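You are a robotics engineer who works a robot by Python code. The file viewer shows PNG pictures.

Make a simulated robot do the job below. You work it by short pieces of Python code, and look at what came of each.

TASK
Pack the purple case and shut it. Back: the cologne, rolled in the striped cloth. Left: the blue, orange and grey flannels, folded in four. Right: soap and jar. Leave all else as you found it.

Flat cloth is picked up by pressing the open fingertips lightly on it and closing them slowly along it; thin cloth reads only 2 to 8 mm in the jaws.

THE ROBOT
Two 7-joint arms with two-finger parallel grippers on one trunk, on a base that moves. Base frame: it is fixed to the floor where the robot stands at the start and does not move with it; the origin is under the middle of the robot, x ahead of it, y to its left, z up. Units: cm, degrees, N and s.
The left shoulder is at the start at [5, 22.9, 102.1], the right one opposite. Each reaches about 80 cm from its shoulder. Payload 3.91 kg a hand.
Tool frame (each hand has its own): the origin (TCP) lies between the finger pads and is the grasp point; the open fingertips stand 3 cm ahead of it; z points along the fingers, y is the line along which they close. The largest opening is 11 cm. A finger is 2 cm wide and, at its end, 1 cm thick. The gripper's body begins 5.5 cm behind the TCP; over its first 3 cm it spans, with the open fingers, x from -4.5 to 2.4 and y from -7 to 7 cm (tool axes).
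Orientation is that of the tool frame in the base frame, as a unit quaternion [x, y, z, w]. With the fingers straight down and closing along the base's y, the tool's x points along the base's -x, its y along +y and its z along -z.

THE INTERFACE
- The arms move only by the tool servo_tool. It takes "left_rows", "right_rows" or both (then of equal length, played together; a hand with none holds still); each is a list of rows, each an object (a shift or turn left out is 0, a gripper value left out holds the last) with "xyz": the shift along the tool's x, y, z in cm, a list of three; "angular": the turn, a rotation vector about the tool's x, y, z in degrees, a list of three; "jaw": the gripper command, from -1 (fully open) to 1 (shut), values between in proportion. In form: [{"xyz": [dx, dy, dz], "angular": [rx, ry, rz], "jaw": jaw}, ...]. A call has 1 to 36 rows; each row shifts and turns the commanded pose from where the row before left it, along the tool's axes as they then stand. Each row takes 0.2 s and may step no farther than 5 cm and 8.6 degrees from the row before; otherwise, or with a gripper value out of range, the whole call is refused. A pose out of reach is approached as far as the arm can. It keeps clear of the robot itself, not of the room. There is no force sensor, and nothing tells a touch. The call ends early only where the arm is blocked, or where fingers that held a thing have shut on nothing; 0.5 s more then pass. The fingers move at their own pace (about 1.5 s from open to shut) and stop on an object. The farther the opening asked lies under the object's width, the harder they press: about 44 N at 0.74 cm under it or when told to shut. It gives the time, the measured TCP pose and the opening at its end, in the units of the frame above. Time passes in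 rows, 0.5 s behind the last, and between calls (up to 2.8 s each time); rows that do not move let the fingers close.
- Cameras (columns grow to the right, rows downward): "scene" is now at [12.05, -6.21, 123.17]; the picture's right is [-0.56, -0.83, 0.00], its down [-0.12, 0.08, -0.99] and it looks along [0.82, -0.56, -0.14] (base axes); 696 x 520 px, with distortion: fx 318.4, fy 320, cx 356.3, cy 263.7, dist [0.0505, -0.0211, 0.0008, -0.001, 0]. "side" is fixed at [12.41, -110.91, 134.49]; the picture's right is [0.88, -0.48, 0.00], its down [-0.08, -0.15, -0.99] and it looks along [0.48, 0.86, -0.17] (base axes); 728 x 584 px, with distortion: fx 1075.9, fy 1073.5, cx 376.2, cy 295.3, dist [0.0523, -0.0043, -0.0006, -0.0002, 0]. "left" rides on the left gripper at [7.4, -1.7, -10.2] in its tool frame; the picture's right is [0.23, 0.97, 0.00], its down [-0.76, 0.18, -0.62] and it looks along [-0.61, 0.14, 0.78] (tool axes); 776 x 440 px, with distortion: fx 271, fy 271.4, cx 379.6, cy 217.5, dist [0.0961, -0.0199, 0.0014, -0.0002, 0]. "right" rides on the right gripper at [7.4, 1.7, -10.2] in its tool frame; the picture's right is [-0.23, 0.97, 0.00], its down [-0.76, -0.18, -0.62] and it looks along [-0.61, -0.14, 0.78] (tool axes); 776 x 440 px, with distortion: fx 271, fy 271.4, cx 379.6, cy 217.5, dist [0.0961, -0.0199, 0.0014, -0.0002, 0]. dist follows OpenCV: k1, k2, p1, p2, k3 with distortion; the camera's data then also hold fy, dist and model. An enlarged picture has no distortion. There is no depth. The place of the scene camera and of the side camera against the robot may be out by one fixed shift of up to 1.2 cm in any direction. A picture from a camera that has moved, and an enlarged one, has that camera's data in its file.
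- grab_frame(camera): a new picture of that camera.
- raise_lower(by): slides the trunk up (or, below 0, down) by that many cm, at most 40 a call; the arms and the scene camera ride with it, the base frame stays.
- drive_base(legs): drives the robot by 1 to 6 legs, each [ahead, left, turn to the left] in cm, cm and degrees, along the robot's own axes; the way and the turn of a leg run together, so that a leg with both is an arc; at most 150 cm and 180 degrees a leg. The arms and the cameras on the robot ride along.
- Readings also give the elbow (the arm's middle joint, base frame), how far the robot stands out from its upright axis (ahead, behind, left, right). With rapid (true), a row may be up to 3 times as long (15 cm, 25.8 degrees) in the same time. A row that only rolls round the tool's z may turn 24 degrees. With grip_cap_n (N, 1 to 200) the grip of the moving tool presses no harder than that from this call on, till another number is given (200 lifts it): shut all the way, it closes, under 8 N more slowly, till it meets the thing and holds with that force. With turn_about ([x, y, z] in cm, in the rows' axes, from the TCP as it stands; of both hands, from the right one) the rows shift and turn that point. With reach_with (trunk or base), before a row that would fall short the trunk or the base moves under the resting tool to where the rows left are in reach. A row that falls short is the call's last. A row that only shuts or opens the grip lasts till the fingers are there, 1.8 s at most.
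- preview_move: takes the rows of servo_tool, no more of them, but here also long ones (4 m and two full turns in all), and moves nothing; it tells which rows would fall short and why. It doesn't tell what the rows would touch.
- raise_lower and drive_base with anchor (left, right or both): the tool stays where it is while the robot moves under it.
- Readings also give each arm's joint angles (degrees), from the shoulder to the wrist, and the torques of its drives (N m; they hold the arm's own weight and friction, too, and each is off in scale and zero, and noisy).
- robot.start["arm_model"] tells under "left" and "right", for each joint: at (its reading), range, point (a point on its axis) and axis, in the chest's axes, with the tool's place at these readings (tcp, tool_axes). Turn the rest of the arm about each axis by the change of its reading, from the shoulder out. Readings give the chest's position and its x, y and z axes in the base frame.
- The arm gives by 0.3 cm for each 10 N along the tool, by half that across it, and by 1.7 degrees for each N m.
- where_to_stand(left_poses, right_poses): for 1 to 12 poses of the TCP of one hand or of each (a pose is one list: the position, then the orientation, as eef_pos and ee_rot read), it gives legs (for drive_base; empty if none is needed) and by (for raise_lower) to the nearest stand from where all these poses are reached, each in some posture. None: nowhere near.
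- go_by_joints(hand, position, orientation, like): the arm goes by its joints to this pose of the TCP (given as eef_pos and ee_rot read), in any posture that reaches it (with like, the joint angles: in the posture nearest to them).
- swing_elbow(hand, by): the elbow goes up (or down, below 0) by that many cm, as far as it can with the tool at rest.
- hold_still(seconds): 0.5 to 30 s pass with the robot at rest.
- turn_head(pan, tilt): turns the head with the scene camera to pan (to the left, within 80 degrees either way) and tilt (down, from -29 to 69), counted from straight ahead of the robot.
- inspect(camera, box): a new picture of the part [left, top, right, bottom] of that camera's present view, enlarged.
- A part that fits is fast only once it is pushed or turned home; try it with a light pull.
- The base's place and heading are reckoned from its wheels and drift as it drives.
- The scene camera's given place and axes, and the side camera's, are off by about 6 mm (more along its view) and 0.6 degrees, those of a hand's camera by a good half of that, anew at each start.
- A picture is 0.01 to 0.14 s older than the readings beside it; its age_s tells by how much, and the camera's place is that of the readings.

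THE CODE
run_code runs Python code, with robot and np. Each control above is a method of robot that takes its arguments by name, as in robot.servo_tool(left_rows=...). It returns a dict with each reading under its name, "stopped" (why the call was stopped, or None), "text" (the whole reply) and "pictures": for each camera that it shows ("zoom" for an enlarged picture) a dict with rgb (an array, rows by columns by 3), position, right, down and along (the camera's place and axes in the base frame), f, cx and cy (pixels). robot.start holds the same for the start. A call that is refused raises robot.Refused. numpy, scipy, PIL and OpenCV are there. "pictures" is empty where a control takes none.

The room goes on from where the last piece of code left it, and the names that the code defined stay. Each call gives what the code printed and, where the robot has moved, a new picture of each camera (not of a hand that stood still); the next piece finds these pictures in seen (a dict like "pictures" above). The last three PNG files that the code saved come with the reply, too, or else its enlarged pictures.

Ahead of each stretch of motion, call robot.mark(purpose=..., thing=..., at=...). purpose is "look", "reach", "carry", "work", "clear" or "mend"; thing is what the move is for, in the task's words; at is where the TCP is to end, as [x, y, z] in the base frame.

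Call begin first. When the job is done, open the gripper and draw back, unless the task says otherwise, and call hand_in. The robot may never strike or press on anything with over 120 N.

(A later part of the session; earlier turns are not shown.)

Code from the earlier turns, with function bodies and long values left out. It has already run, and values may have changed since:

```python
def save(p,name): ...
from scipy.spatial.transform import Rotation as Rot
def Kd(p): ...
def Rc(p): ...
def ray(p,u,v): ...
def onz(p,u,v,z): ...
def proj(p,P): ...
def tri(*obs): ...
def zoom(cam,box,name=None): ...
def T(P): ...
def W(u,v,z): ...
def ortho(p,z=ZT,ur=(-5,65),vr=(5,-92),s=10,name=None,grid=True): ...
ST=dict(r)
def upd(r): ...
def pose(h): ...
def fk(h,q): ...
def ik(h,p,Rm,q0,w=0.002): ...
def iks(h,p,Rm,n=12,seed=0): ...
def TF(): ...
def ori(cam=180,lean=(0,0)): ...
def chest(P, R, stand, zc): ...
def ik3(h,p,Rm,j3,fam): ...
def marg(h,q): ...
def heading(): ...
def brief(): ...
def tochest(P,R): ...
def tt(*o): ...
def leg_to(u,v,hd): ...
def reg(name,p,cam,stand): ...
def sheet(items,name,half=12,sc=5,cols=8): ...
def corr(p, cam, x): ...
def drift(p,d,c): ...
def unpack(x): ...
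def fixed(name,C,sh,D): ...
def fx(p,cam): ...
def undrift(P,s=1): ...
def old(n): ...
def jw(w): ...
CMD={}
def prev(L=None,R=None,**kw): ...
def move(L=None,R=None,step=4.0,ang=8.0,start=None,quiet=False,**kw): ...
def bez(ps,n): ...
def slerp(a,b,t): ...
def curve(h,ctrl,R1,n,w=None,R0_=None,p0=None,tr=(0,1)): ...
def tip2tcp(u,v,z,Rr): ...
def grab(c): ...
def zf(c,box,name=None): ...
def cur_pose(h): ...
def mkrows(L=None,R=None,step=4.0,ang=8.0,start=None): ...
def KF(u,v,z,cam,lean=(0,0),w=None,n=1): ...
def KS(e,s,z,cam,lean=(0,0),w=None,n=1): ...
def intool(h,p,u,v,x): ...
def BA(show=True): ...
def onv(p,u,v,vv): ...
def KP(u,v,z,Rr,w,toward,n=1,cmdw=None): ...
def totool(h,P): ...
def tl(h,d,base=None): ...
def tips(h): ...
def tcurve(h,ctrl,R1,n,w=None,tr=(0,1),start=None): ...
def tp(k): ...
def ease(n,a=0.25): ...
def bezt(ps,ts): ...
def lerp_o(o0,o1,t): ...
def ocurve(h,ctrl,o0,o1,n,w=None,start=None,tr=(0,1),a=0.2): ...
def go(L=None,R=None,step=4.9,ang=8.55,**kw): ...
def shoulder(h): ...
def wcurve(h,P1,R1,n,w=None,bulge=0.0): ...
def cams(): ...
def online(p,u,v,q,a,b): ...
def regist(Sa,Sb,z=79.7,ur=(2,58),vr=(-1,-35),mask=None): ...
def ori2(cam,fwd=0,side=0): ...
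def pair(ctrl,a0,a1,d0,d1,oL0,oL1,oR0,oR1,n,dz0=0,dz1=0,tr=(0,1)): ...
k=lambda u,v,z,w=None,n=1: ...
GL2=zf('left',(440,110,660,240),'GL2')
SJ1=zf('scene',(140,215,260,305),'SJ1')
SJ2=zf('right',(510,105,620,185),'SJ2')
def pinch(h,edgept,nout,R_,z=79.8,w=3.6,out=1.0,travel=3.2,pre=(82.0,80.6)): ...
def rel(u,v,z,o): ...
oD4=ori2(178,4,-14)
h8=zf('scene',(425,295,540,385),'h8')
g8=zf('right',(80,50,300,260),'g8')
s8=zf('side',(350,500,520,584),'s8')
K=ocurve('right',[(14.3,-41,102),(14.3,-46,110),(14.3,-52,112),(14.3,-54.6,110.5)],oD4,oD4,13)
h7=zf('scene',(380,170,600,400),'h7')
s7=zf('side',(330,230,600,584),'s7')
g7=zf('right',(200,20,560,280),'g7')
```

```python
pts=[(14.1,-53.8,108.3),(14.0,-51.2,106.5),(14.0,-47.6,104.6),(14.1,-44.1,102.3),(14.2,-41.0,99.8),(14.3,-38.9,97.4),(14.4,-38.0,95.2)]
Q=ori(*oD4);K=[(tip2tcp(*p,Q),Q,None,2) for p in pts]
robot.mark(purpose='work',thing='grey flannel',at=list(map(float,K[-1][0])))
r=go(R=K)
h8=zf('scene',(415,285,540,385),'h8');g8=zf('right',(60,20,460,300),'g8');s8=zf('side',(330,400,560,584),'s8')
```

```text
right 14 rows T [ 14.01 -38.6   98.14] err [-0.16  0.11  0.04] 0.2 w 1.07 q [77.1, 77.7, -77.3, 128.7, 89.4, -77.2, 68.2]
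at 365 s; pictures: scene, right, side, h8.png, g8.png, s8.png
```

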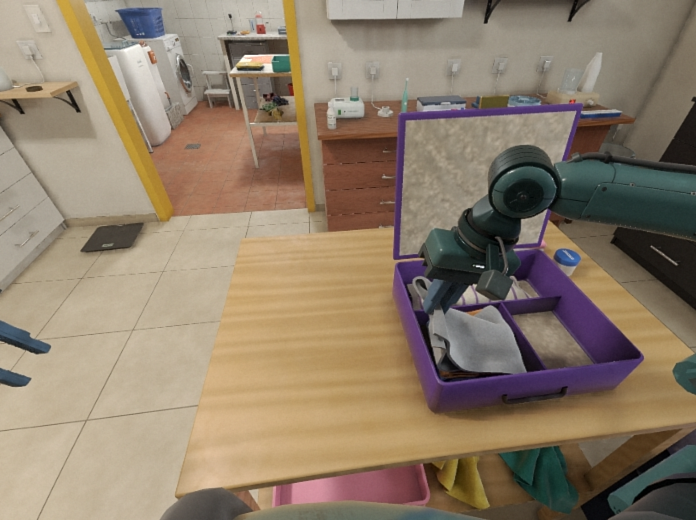

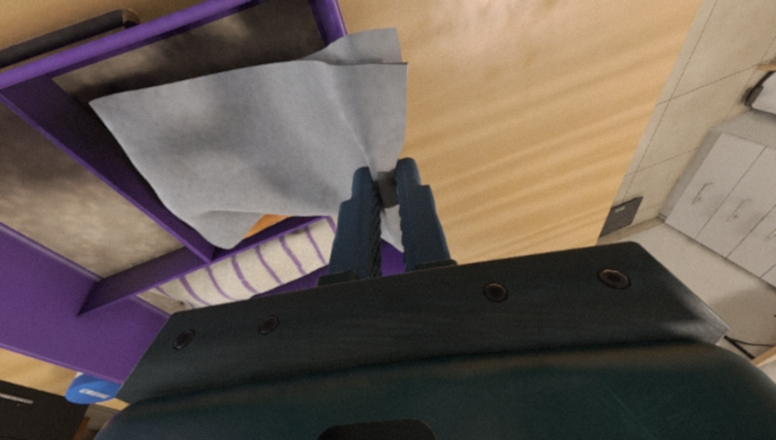

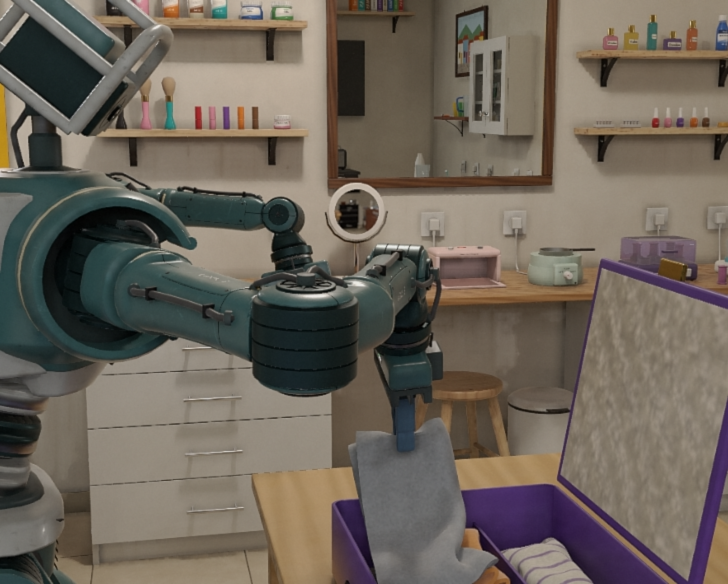

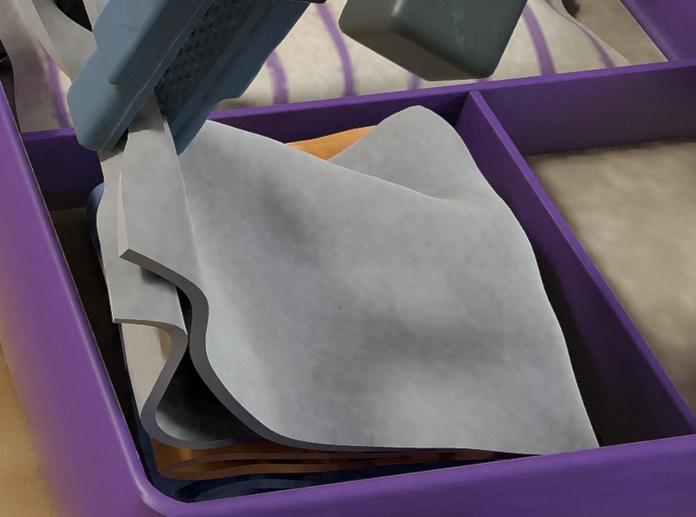

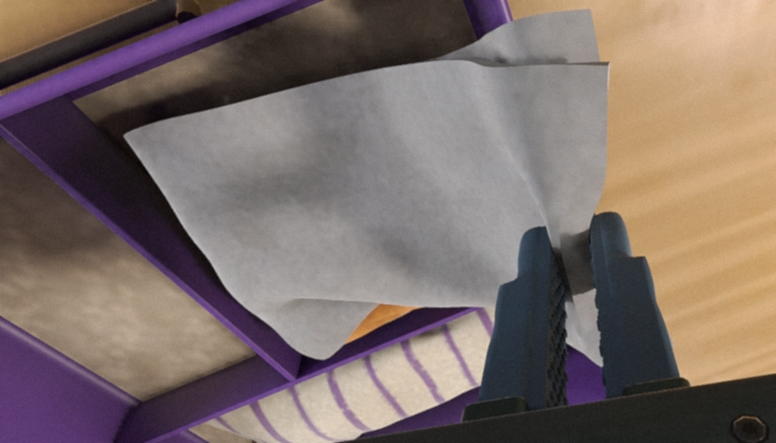

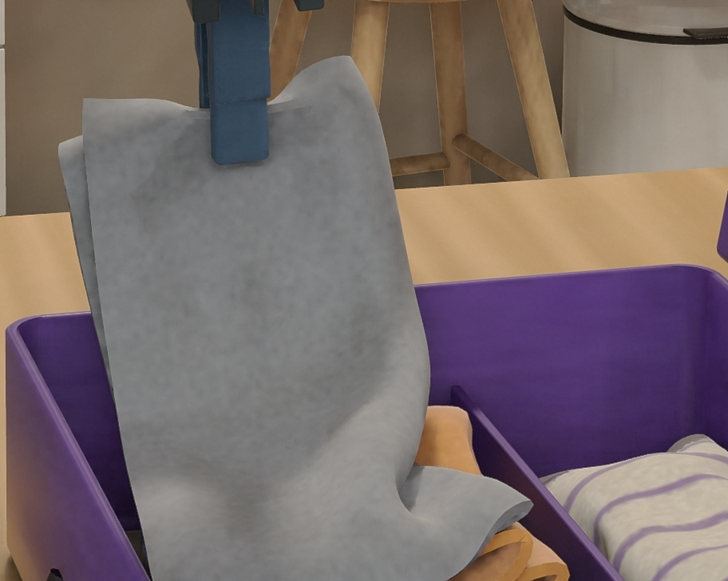

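```python
print('near',T(onz(g8,124,135,84.3)),T(onz(g8,124,135,85)),'far',tt((h8,420,106),(s8,531,505),(g8,325,358)))
print('mid',T(onz(g8,225,290,85.5)))
print('held near corners',tt((h8,124,254),(g8,608,64),(s8,84,100)),tt((h8,113,321),(g8,591,10),(s8,59,143)))
```

```text
near [  8.21 -53.75  84.3 ] [  8.14 -53.31  85.  ] far (array([ 20.93, -52.61,  86.75]), array([0.14, 0.09, 0.08]))
mid [ 15.58 -54.81  85.5 ]
held near corners (array([  8.77, -36.27,  96.57]), array([0.13, 0.13, 0.11])) (array([  7.92, -35.97,  94.88]), array([0.12, 0.13, 0.15]))
at 365 s; pictures: none, as the robot has not moved
```

```python
oE2=(180,(85,38))
pts=[(14.5,-41.0,95.4),(14.6,-44,94.5),(14.7,-46.7,92.7),(14.8,-48.8,90.4),(14.8,-49.9,88.2)]
K=[]
for i,p in enumerate(pts):
    Q=lerp_o(oD4,oE2,(i+1)/len(pts));K.append((tip2tcp(*p,Q),Q,None,2))
robot.mark(purpose='work',thing='grey flannel',at=list(map(float,K[-1][0])))
r=go(R=K)
h8=zf('scene',(415,285,540,385),'h8');g8=zf('right',(200,0,560,260),'g8');s8=zf('side',(330,420,560,584),'s8')
```

```text
right 10 rows T [ 14.54 -51.71  90.55] err [-0.1   0.03 -0.01] 0.2 w 1.09 q [65.9, 98.8, -91.1, 109.0, 127.0, -51.3, 3.8]
at 367 s; pictures: scene, right, side, h8.png, g8.png, s8.png
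```

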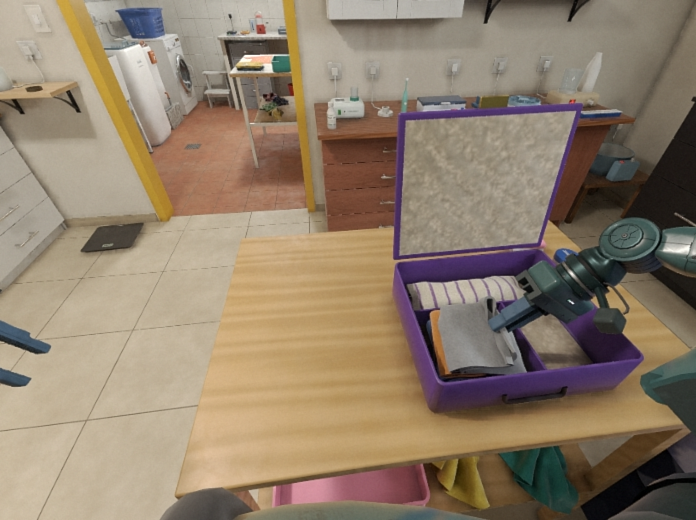

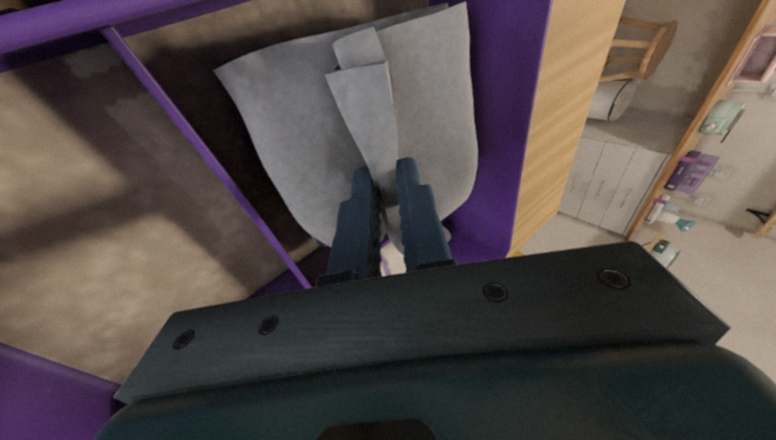

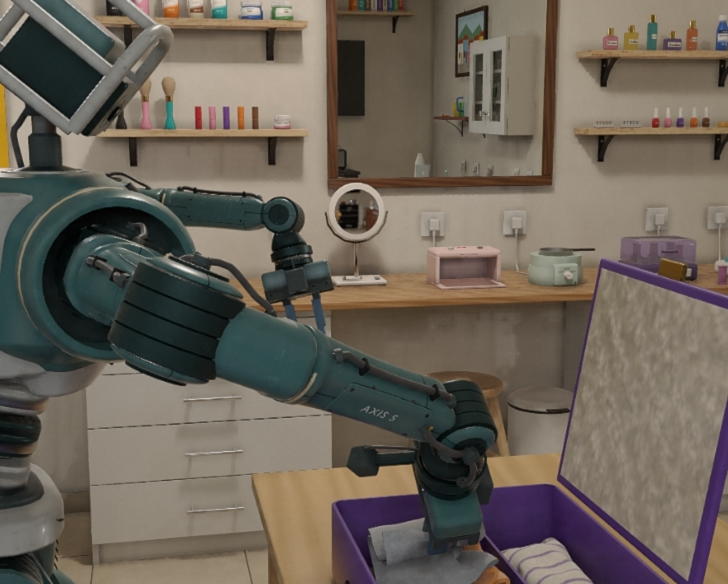

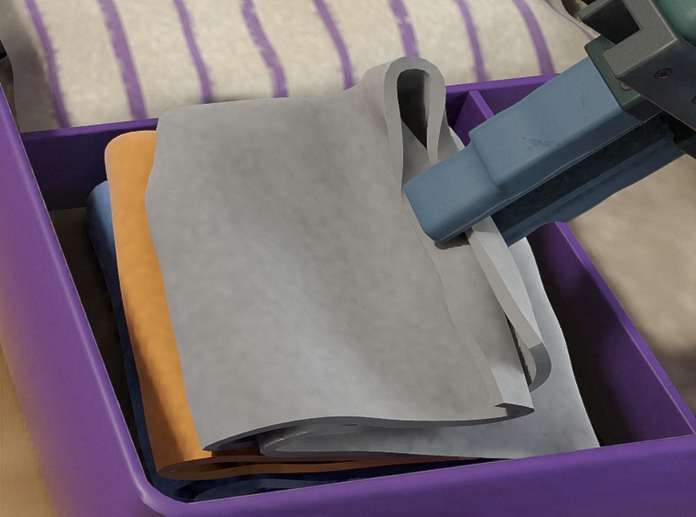

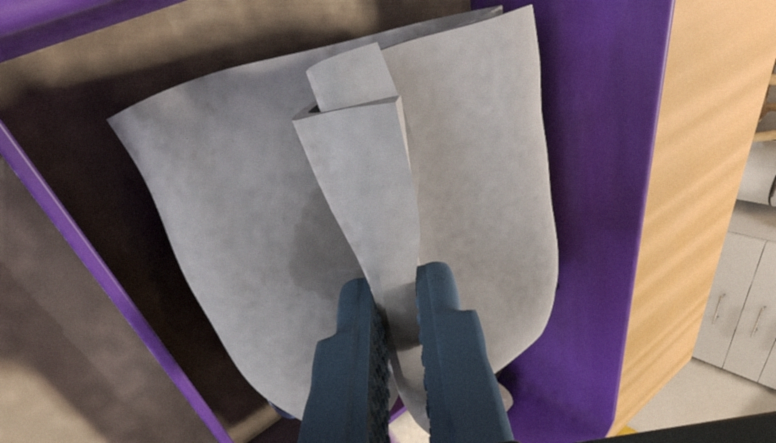

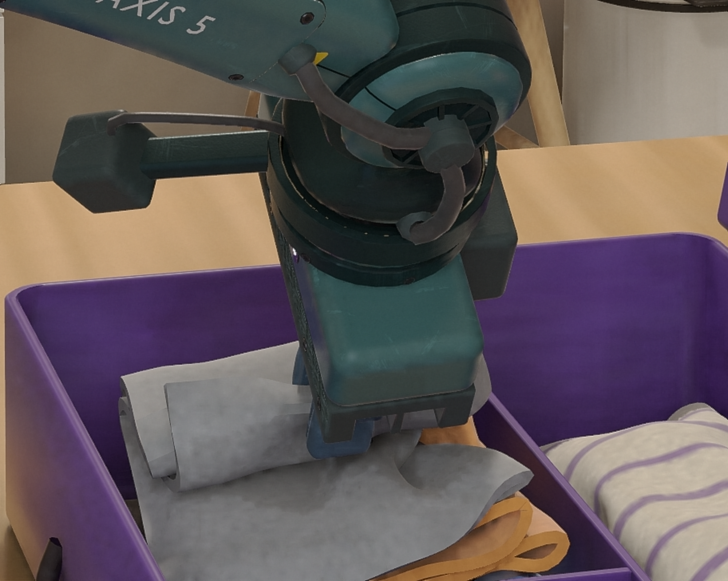

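```python
QE=ori(*oE2)
robot.mark(purpose='clear',thing='grey flannel',at=list(map(float,k(14.8,-56,96)[0])))
r=go(R=[k(14.8,-50.2,87.7,None,1),k(14.8,-50.3,87.8,2.6,5),k(14.8,-50.3,87.8,None,1),k(14.8,-52.3,88.2,None,2),k(14.8,-54.5,89.5,None,2),k(14.8,-56.3,92.5,None,1),k(14.8,-57.5,96,None,2)])
h8=zf('scene',(415,285,540,385),'h8');g8=zf('right',(250,0,560,230),'g8');s8=zf('side',(330,420,560,584),'s8')
```

```text
right 14 rows T [ 14.45 -59.23  98.41] err [-0.18  0.11  0.05] 0.2 w 2.57 q [71.6, 106.9, -83.4, 101.8, 131.7, -71.1, -0.4]
at 371 s; pictures: scene, right, side, h8.png, g8.png, s8.png
```

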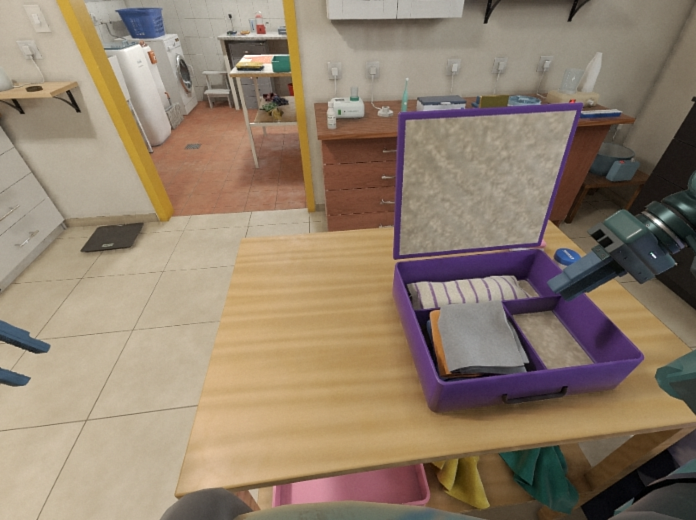

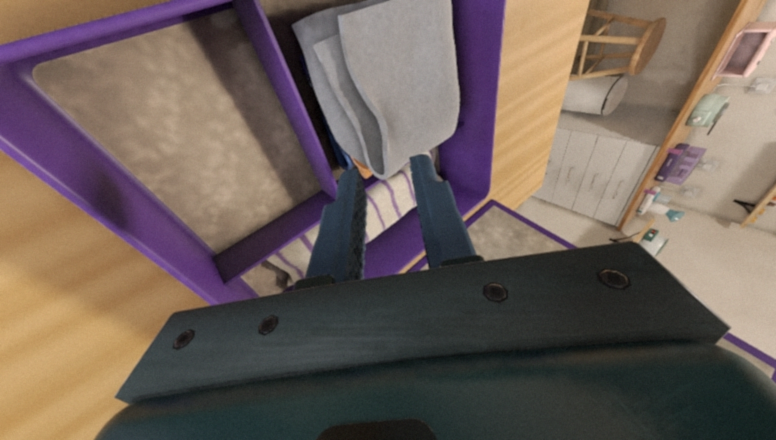

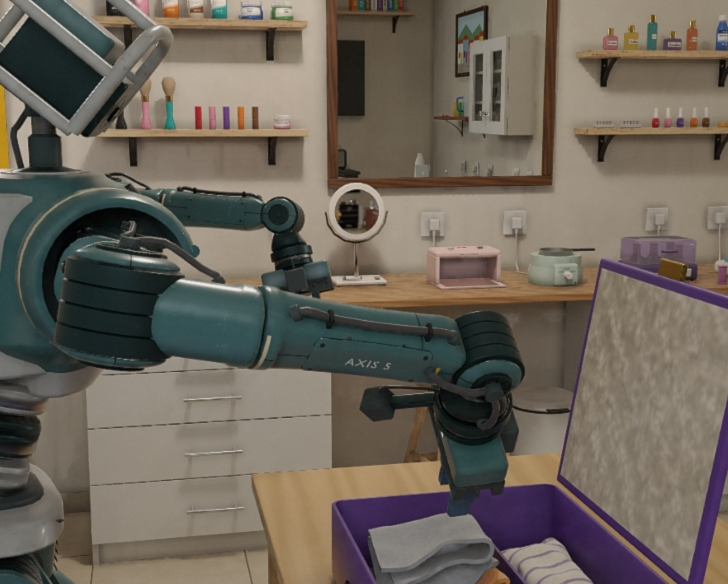

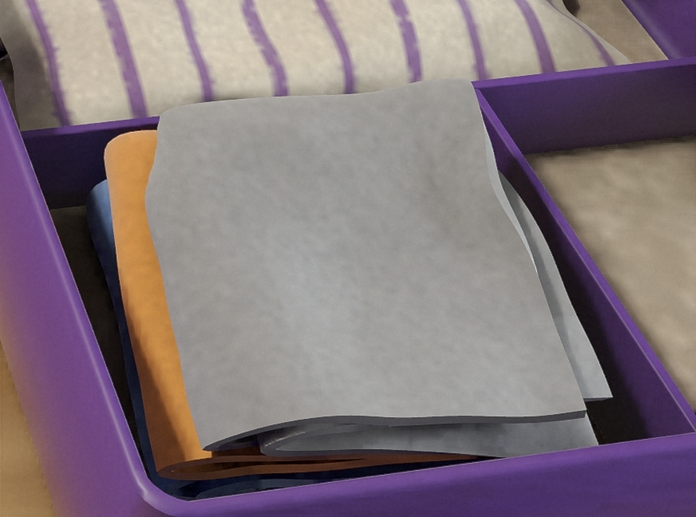

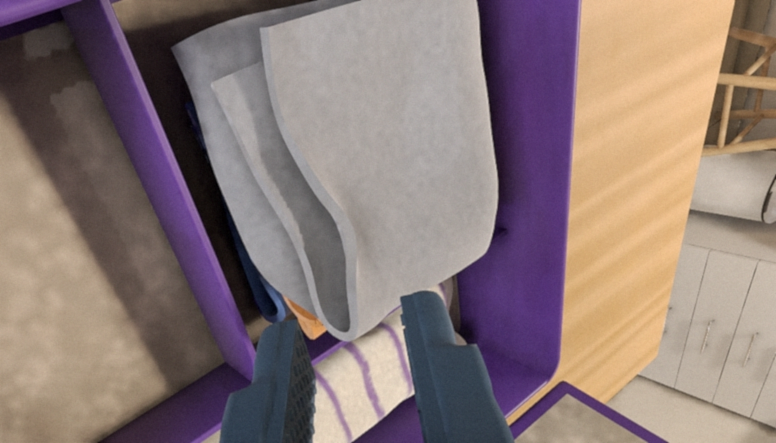

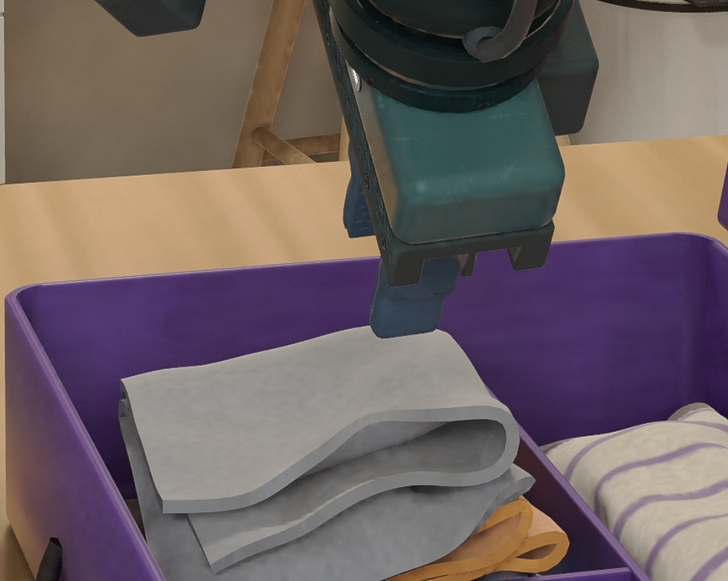

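```python
print('top corner',tt((h8,585,412),(g8,262,29),(s8,163,505)))
print('2nd corner',tt((h8,611,398),(g8,212,83),(s8,215,566)))
print('lower',T(onz(g8,173,48,84.3)))
print('fold near',tt((h8,205,447),(s8,122,382)))
print('loop top',tt((h8,470,82),(s8,497,408)))
print('fold far',tt((h8,165,108),(s8,440,332)))
h9=zf('scene',(520,220,610,290),'h9')
```

```text
top corner (array([  8.42, -52.32,  86.48]), array([0.2 , 0.18, 0.14]))
2nd corner (array([  9.61, -54.23,  85.15]), array([0.12, 0.14, 0.03]))
lower [  8.23 -54.95  84.3 ]
fold near (array([  9.23, -40.49,  85.93]), array([0.07, 0.07]))
loop top (array([ 19.58, -52.96,  89.34]), array([0.1, 0.1]))
fold far (array([ 20.75, -42.7 ,  87.98]), array([0.17, 0.17]))
at 371 s; pictures: h9.png
```

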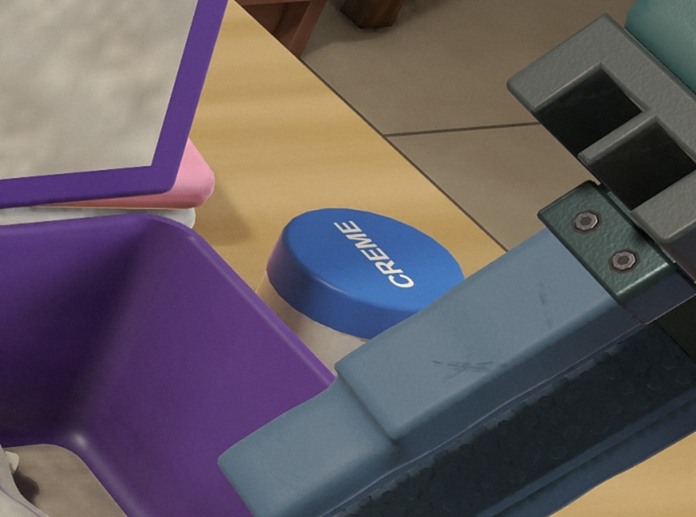

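```python
print('jar top',tt((SJ1,372,244),(SJ2,406,298),(h9,374,256)))
print('soap far-right',tt((SJ1,195,202),(GL2,254,343)))
for z in (83.0,83.5,84):
    print(z,[T(onz(SJ1,x,y,z)) for x,y in [(196,202),(268,246)]],[T(onz(SJ2,x,y,z)) for x,y in [(497,143),(517,182),(438,332)]])
o1=ortho(SJ1,83.3,(28,55),(-65,-90),24,'o1');o2=ortho(SJ2,83.3,(28,55),(-65,-90),24,'o2');o3=ortho(GL2,83.3,(28,55),(-65,-90),24,'o3')
```

```text
jar top (array([ 36.24, -78.8 ,  83.89]), array([0.43, 0.75, 0.33]))
soap far-right (array([ 52.05, -80.92,  79.47]), array([0.04, 0.04]))
83.0 [array([ 46.93, -78.42,  83.  ]), array([ 41.71, -77.78,  83.  ])] [array([ 38.75, -71.02,  83.  ]), array([ 43.22, -71.69,  83.  ]), array([ 42.37, -78.95,  83.  ])]
83.5 [array([ 46.23, -78.07,  83.5 ]), array([ 41.05, -77.43,  83.5 ])] [array([ 37.25, -71.31,  83.5 ]), array([ 41.64, -71.97,  83.5 ]), array([ 40.81, -79.09,  83.5 ])]
84 [array([ 45.52, -77.72,  84.  ]), array([ 40.39, -77.09,  84.  ])] [array([ 35.76, -71.6 ,  84.  ]), array([ 40.06, -72.25,  84.  ]), array([ 39.25, -79.24,  84.  ])]
at 371 s; pictures: o1.png, o2.png, o3.png
```

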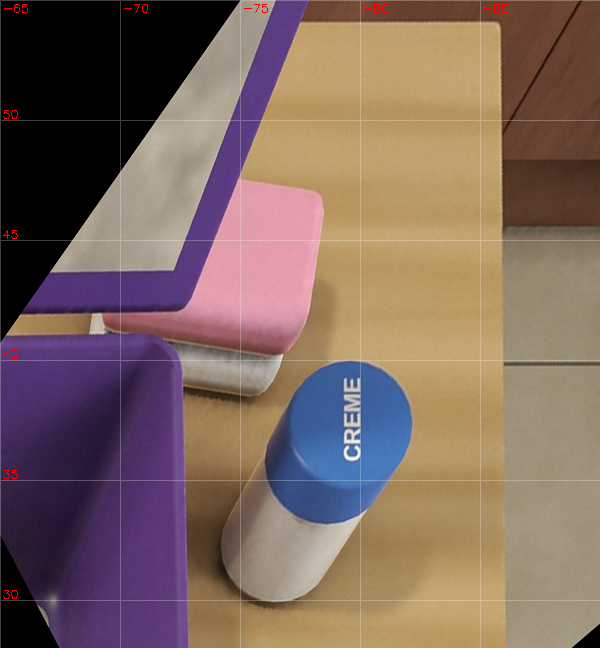

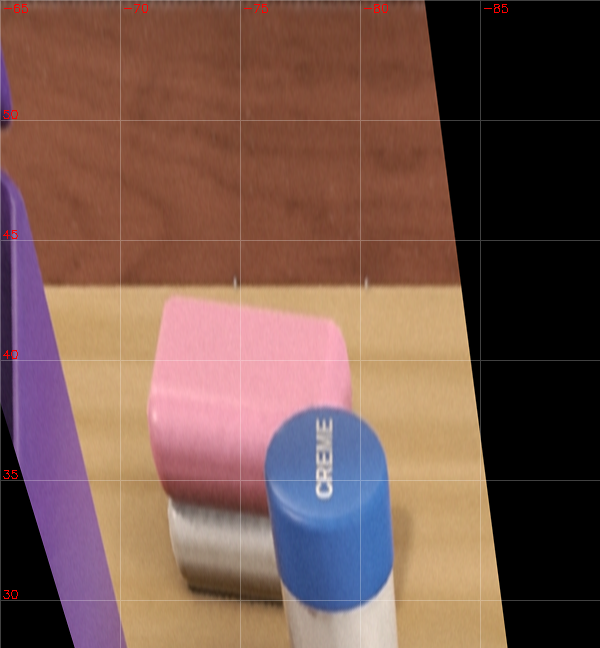

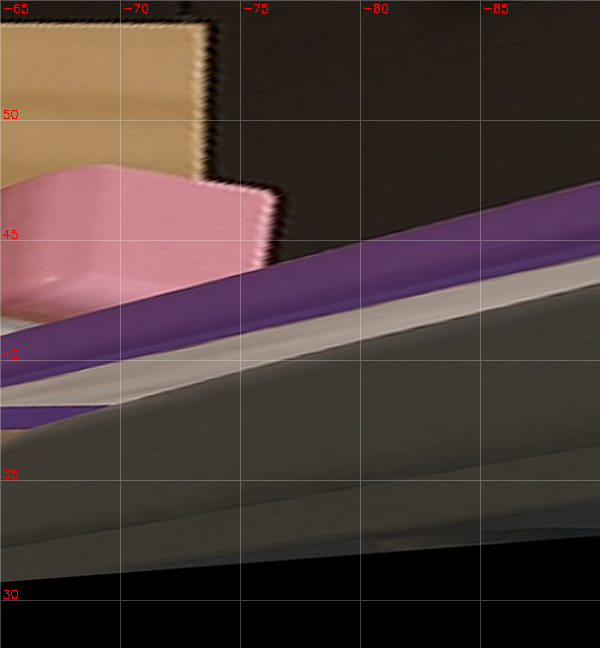

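```python
def elbowT(h,q,st,zc=117.1):
    P_=fk(h,q)[2];Rb=Rot.from_euler('z',st[2],degrees=True).as_matrix();return np.round((Rb@P_.T).T+np.array([st[0],st[1],zc]),1)
for st in [(-28.3,-53,35),(-28.3,-55,28),(-28.3,-53,40)]:
    print(st)
    for nm,tp_,o in [('soap',(44.7,-74.3,81.6),(262,(0,0))),('soap lean',(44.7,-74.3,81.8),(262,(82,12))),('soapP',(18.5,-63,80.9),(270,(0,0))),('jar',(36,-79,81.3),(180,(0,0))),('jarP',(10.8,-63,82),(180,(0,0)))]:
        Q=ori(*o);q=ik3('right',*chest(tip2tcp(*tp_,Q),Q,st,117.1),-90,'B')
        print('  ',nm,q, None if q is None else elbowT('right',q,st)[[3,5]].tolist())
print(leg_to(-28.4,-53,35))
```

```text
(-28.3, -53, 35)
   soap [ 72.41  62.03 -90.    46.47  94.85 -73.08 -63.29] [[16.8, -81.6, 112.2], [44.7, -74.3, 103.6]]
   soap lean [ 70.75  66.25 -90.    46.15 108.86 -67.9  -72.34] [[15.8, -83.7, 112.4], [44.1, -78.8, 103.3]]
   soapP [ 62.78  80.58 -90.   121.46  71.39 -69.76 -10.79] [[11.4, -90.1, 113.9], [18.5, -63.0, 102.9]]
   jar [ 67.16  82.82 -90.    77.51  92.23 -67.26  29.23] [[10.8, -90.8, 114.8], [36.0, -79.0, 103.3]]
   jarP [ 58.41  83.56 -90.   136.86  63.75 -71.74  92.58] [[10.3, -91.3, 114.2], [10.8, -63.0, 104.0]]
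(-28.3, -55, 28)
   soap [ 75.01  45.69 -90.    34.82  92.88 -75.28 -65.25] [[16.3, -80.8, 111.1], [44.7, -74.3, 103.6]]
   soap lean [ 73.89  51.03 -90.    36.9  105.89 -70.37 -72.3 ] [[15.4, -83.5, 111.3], [44.1, -78.8, 103.3]]
   soapP [ 66.45  66.08 -90.   115.25  71.74 -74.85 -10.39] [[11.4, -91.0, 111.3], [18.5, -63.0, 102.9]]
   jar [ 71.19  69.51 -90.    73.06  88.79 -71.22  31.75] [[10.8, -92.2, 113.0], [36.0, -79.0, 103.3]]
   jarP [ 63.06  68.62 -90.   130.86  65.78 -77.81  92.86] [[10.4, -92.2, 111.1], [10.8, -63.0, 104.0]]
(-28.3, -53, 40)
   soap [ 70.07  71.21 -90.    52.27  96.71 -71.2  -62.06] [[17.2, -82.1, 113.0], [44.7, -74.3, 103.6]]
   soap lean [ 67.84  75.11 -90.    51.29 111.51 -65.66 -72.13] [[16.2, -84.0, 113.4], [44.1, -78.8, 103.3]]
   soapP [ 59.84  88.43 -90.   124.59  71.06 -66.06  -9.79] [[12.0, -89.4, 115.7], [18.5, -63.0, 102.9]]
   jar [ 63.4   90.65 -90.    80.37  95.11 -63.85  28.52] [[11.3, -90.1, 116.4], [36.0, -79.0, 103.3]]
   jarP [ 54.75  91.28 -90.   139.77  62.1  -67.5   94.14] [[11.0, -90.4, 116.3], [10.8, -63.0, 104.0]]
[-13.091723511359781, -27.757183134907912, 19.62330572058454]
at 371 s; pictures: none, as the robot has not moved
```

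```python
robot.mark(purpose='reach',thing='soap',at=list(map(float,W(44.7,-74.3,84.6))))
r=upd(robot.drive_base(legs=[leg_to(-28.5,-53.5,33)]));CMD.clear();brief()
r=upd(robot.turn_head(pan=-42,tilt=32))
a=grab('scene');ortho(a,88.65,(0,45),(-30,-90),12,'o1')
```

```text
left T [-3.33 -5.33 98.8 ] w 2.99 q [95.4, 62.6, -97.7, 99.8, 105.1, -71.2, -81.1] elb [-38.14  -1.03 118.33]
right T [ 23.49 -75.67  98.41] w 2.57 q [71.5, 106.9, -83.4, 101.8, 131.7, -71.1, -0.4] elb [ -0.76 -99.2  119.5 ]
t 374.2 chest [-28.56 -53.86 117.04] hd 33.28 out [53.0, 30.0, 56.0, 63.0] stopped None
at 375 s; pictures: scene, right, left, side, o1.png
```

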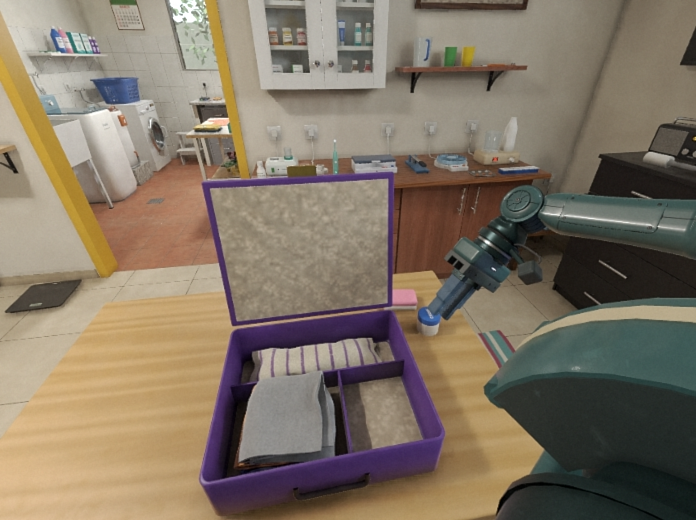

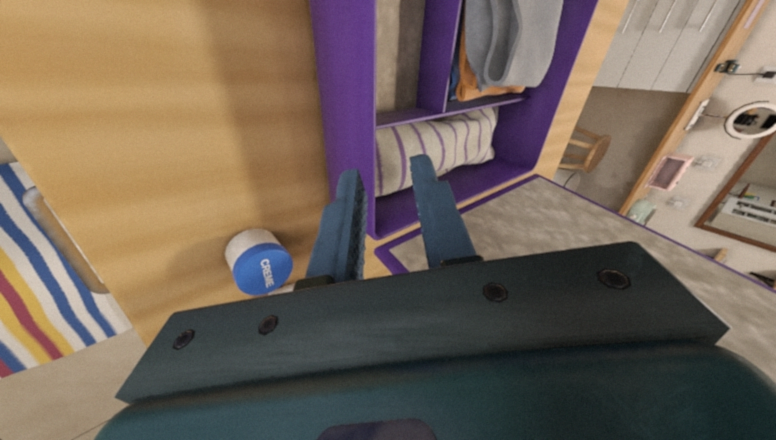

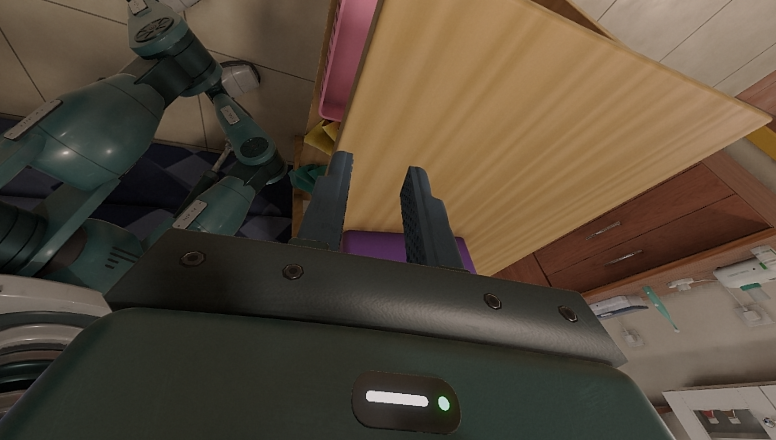

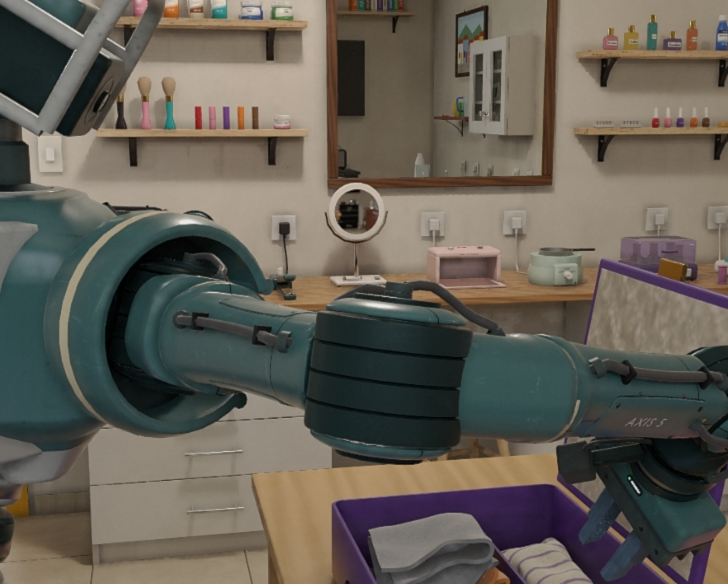

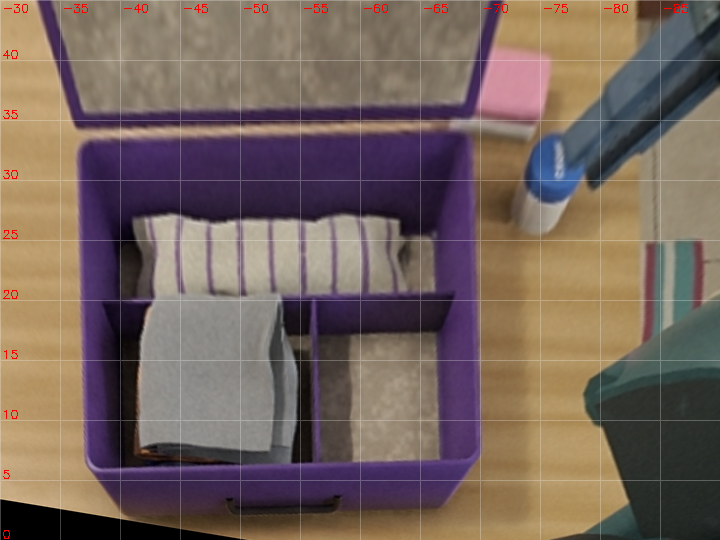

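```python
t1=zf('scene',(260,145,350,212),'t1')
t2=zf('side',(630,235,728,313),'t2')
t3=zf('scene',(370,270,460,345),'t3')
j1=zf('right',(200,200,330,310),None)
print('jar',tt((j1,*proj(j1,W(36,-79,84.3)[None])[0]),(t3,*proj(t3,W(36,-79,84.3)[None])[0])))
```

```text
jar (array([ 36.  , -79.  ,  84.31]), array([0., 0.]))
at 375 s; pictures: t1.png, t2.png, t3.png
```

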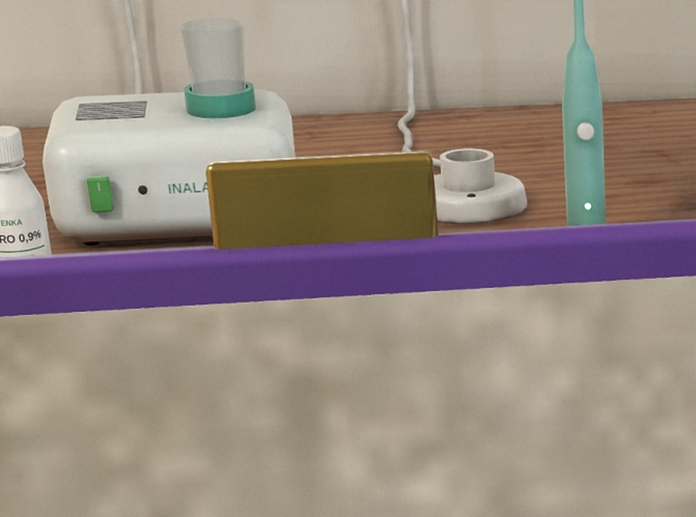

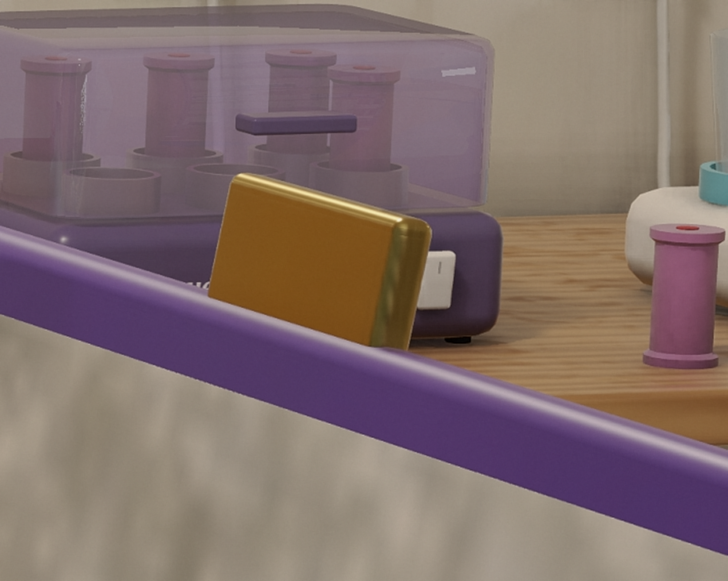

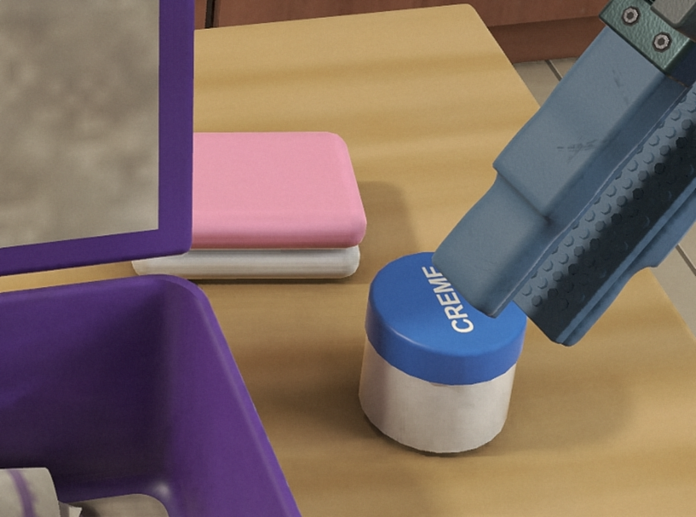

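```python
oSo=(262,(82,8));RSo=ori(*oSo)
K=ocurve('right',[(31,-80,96),(42,-81,93),(44.6,-75.3,87.5)],oE2,oSo,14,w=8.0)
robot.mark(purpose='reach',thing='soap',at=list(map(float,tip2tcp(44.7,-74.3,81.7,RSo))))
r=go(R=K)
p1=zf('right',(250,40,520,240),'p1');p2=zf('scene',(370,250,460,345),'p2')
```

```text
right 15 rows T [ 44.56 -75.79  90.45] err [ 0.01 -0.08 -0.02] 0.2 w 7.98 q [74.1, 64.9, -79.7, 49.1, 95.1, -79.3, -66.3]
at 379 s; pictures: scene, right, side, p1.png, p2.png
```

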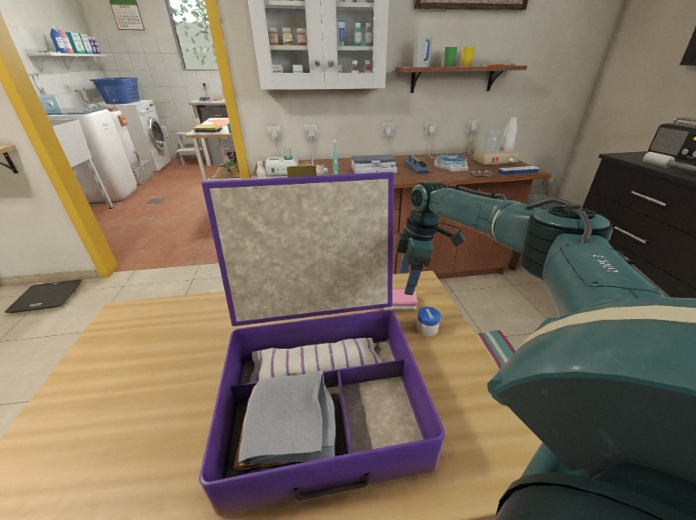

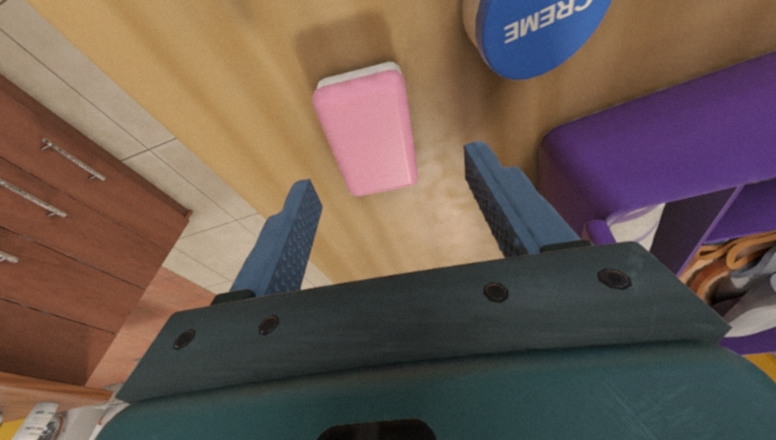

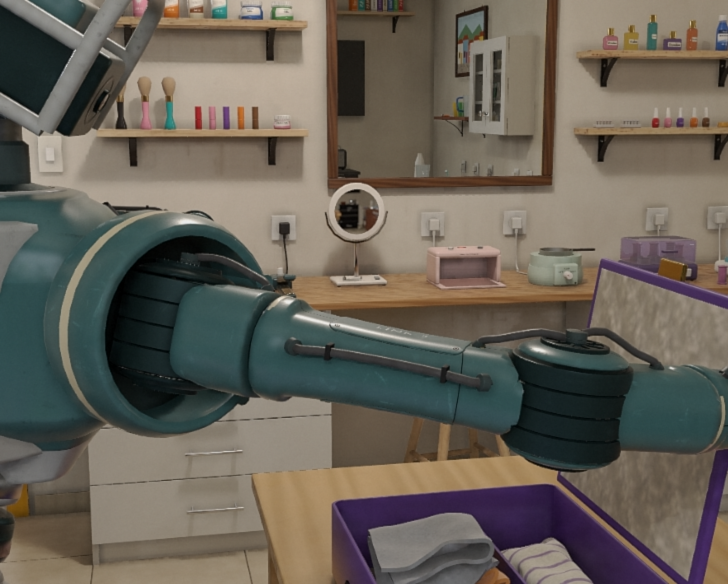

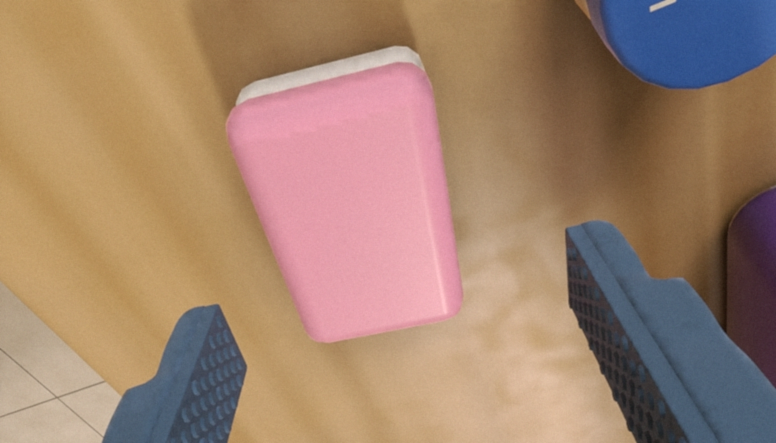

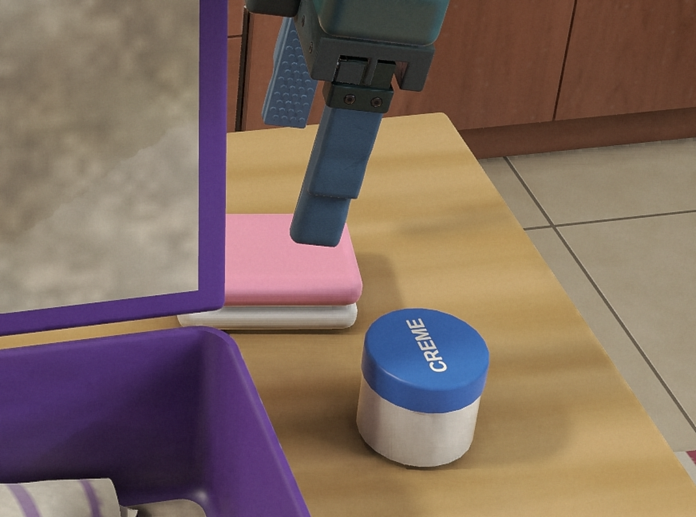

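```python
gf=grab('right')
print('near-right top',tt((p1,420,108),(t3,356,207)))
print('far-right top',tt((p1,240,143),(t3,335,135)))
for z in (82.5,83.0):
    print(z,[T(onz(p1,x,y,z)) for x,y in [(228,125),(432,85),(464,305),(312,340)]])
print('jar top',tt((gf,545,20),(p2,426,346),(SJ1,372,244)), T(onz(p2,426,344,84.3)))
o1=ortho(p1,82.7,(36,54),(-65,-83),36,'o1');o2=ortho(t3,82.7,(36,54),(-65,-83),36,'o2')
# side profile of soap and dish on the near face
for nm,(x,y) in dict(top=(280,208),soapbot=(280,248),dishbot=(280,280)).items():
    o,r_=ray(t3,x,y);oT=T(o);dT=TF().T@r_;print(nm,np.round(oT+dT*(42.0-oT[0])/dT[0],2))
```

```text
near-right top (array([ 42.82, -77.78,  83.23]), array([0.07, 0.07]))
far-right top (array([ 47.56, -78.52,  82.85]), array([0.06, 0.06]))
82.5 [array([ 47.77, -78.9 ,  82.5 ]), array([ 42.43, -77.86,  82.5 ]), array([ 43.55, -70.61,  82.5 ]), array([ 48.99, -71.17,  82.5 ])]
83.0 [array([ 47.6 , -79.06,  83.  ]), array([ 42.41, -78.05,  83.  ]), array([ 43.5 , -71.02,  83.  ]), array([ 48.78, -71.56,  83.  ])]
jar top (array([ 36.05, -78.66,  84.56]), array([0.11, 0.03, 0.1 ])) [ 36.4  -78.82  84.3 ]
top [ 42.   -74.71  84.17]
soapbot [ 42.   -74.86  82.33]
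dishbot [ 42.   -74.98  80.83]
at 379 s; pictures: o1.png, o2.png
```

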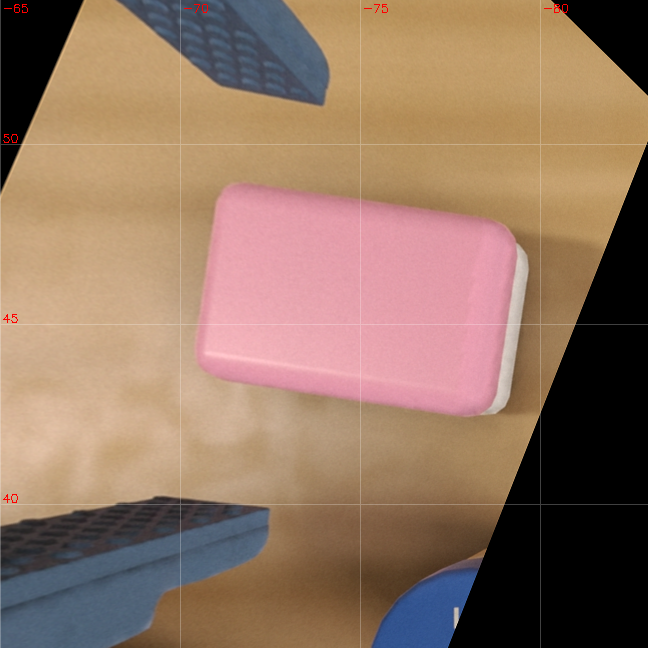

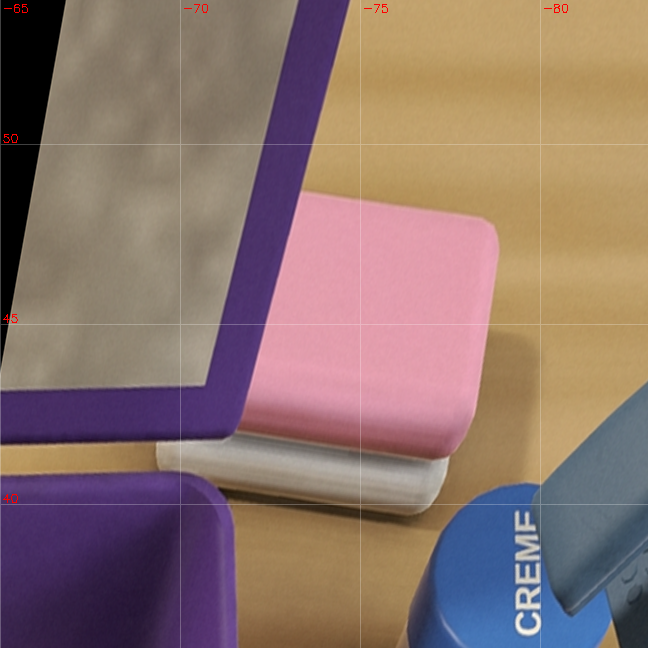

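```python
ks=lambda u,v,z,w=None,n=1:(tip2tcp(u,v,z,RSo),RSo,w,n)
r=go(R=[ks(45.6,-74.9,85.0,7.4,2),ks(45.75,-74.7,82.8,7.0,1),ks(45.75,-74.7,81.85,6.8,2),ks(45.75,-74.7,81.85,0,1),ks(45.75,-74.7,81.85,None,1)],grip_cap_n=18)
print(ST['right_grip_width'])
if 4.6<ST['right_grip_width']<6:
    robot.mark(purpose='carry',thing='soap',at=list(map(float,tip2tcp(18.4,-63,81.1,RSo))))
    r=go(R=[ks(45.75,-74.8,83,None,1),ks(45.7,-75.3,85.5,None,1),ks(45.4,-76.5,88,None,1)])
p1=zf('right',(250,40,520,300),'p1');p2=zf('scene',(370,250,460,345),'p2')
```

```text
right 7 rows T [ 45.69 -75.21  84.83] err [ 0.   -0.1   0.01] 0.3 w 5.77 q [68.3, 57.0, -78.3, 36.1, 96.4, -74.3, -72.8]
5.77
right 3 rows T [ 45.36 -76.93  90.93] err [ 0.02 -0.02 -0.04] 0.3 w 5.77 q [73.7, 63.4, -76.7, 44.0, 93.6, -81.2, -69.9]
at 382 s; pictures: scene, right, side, p1.png, p2.png
```

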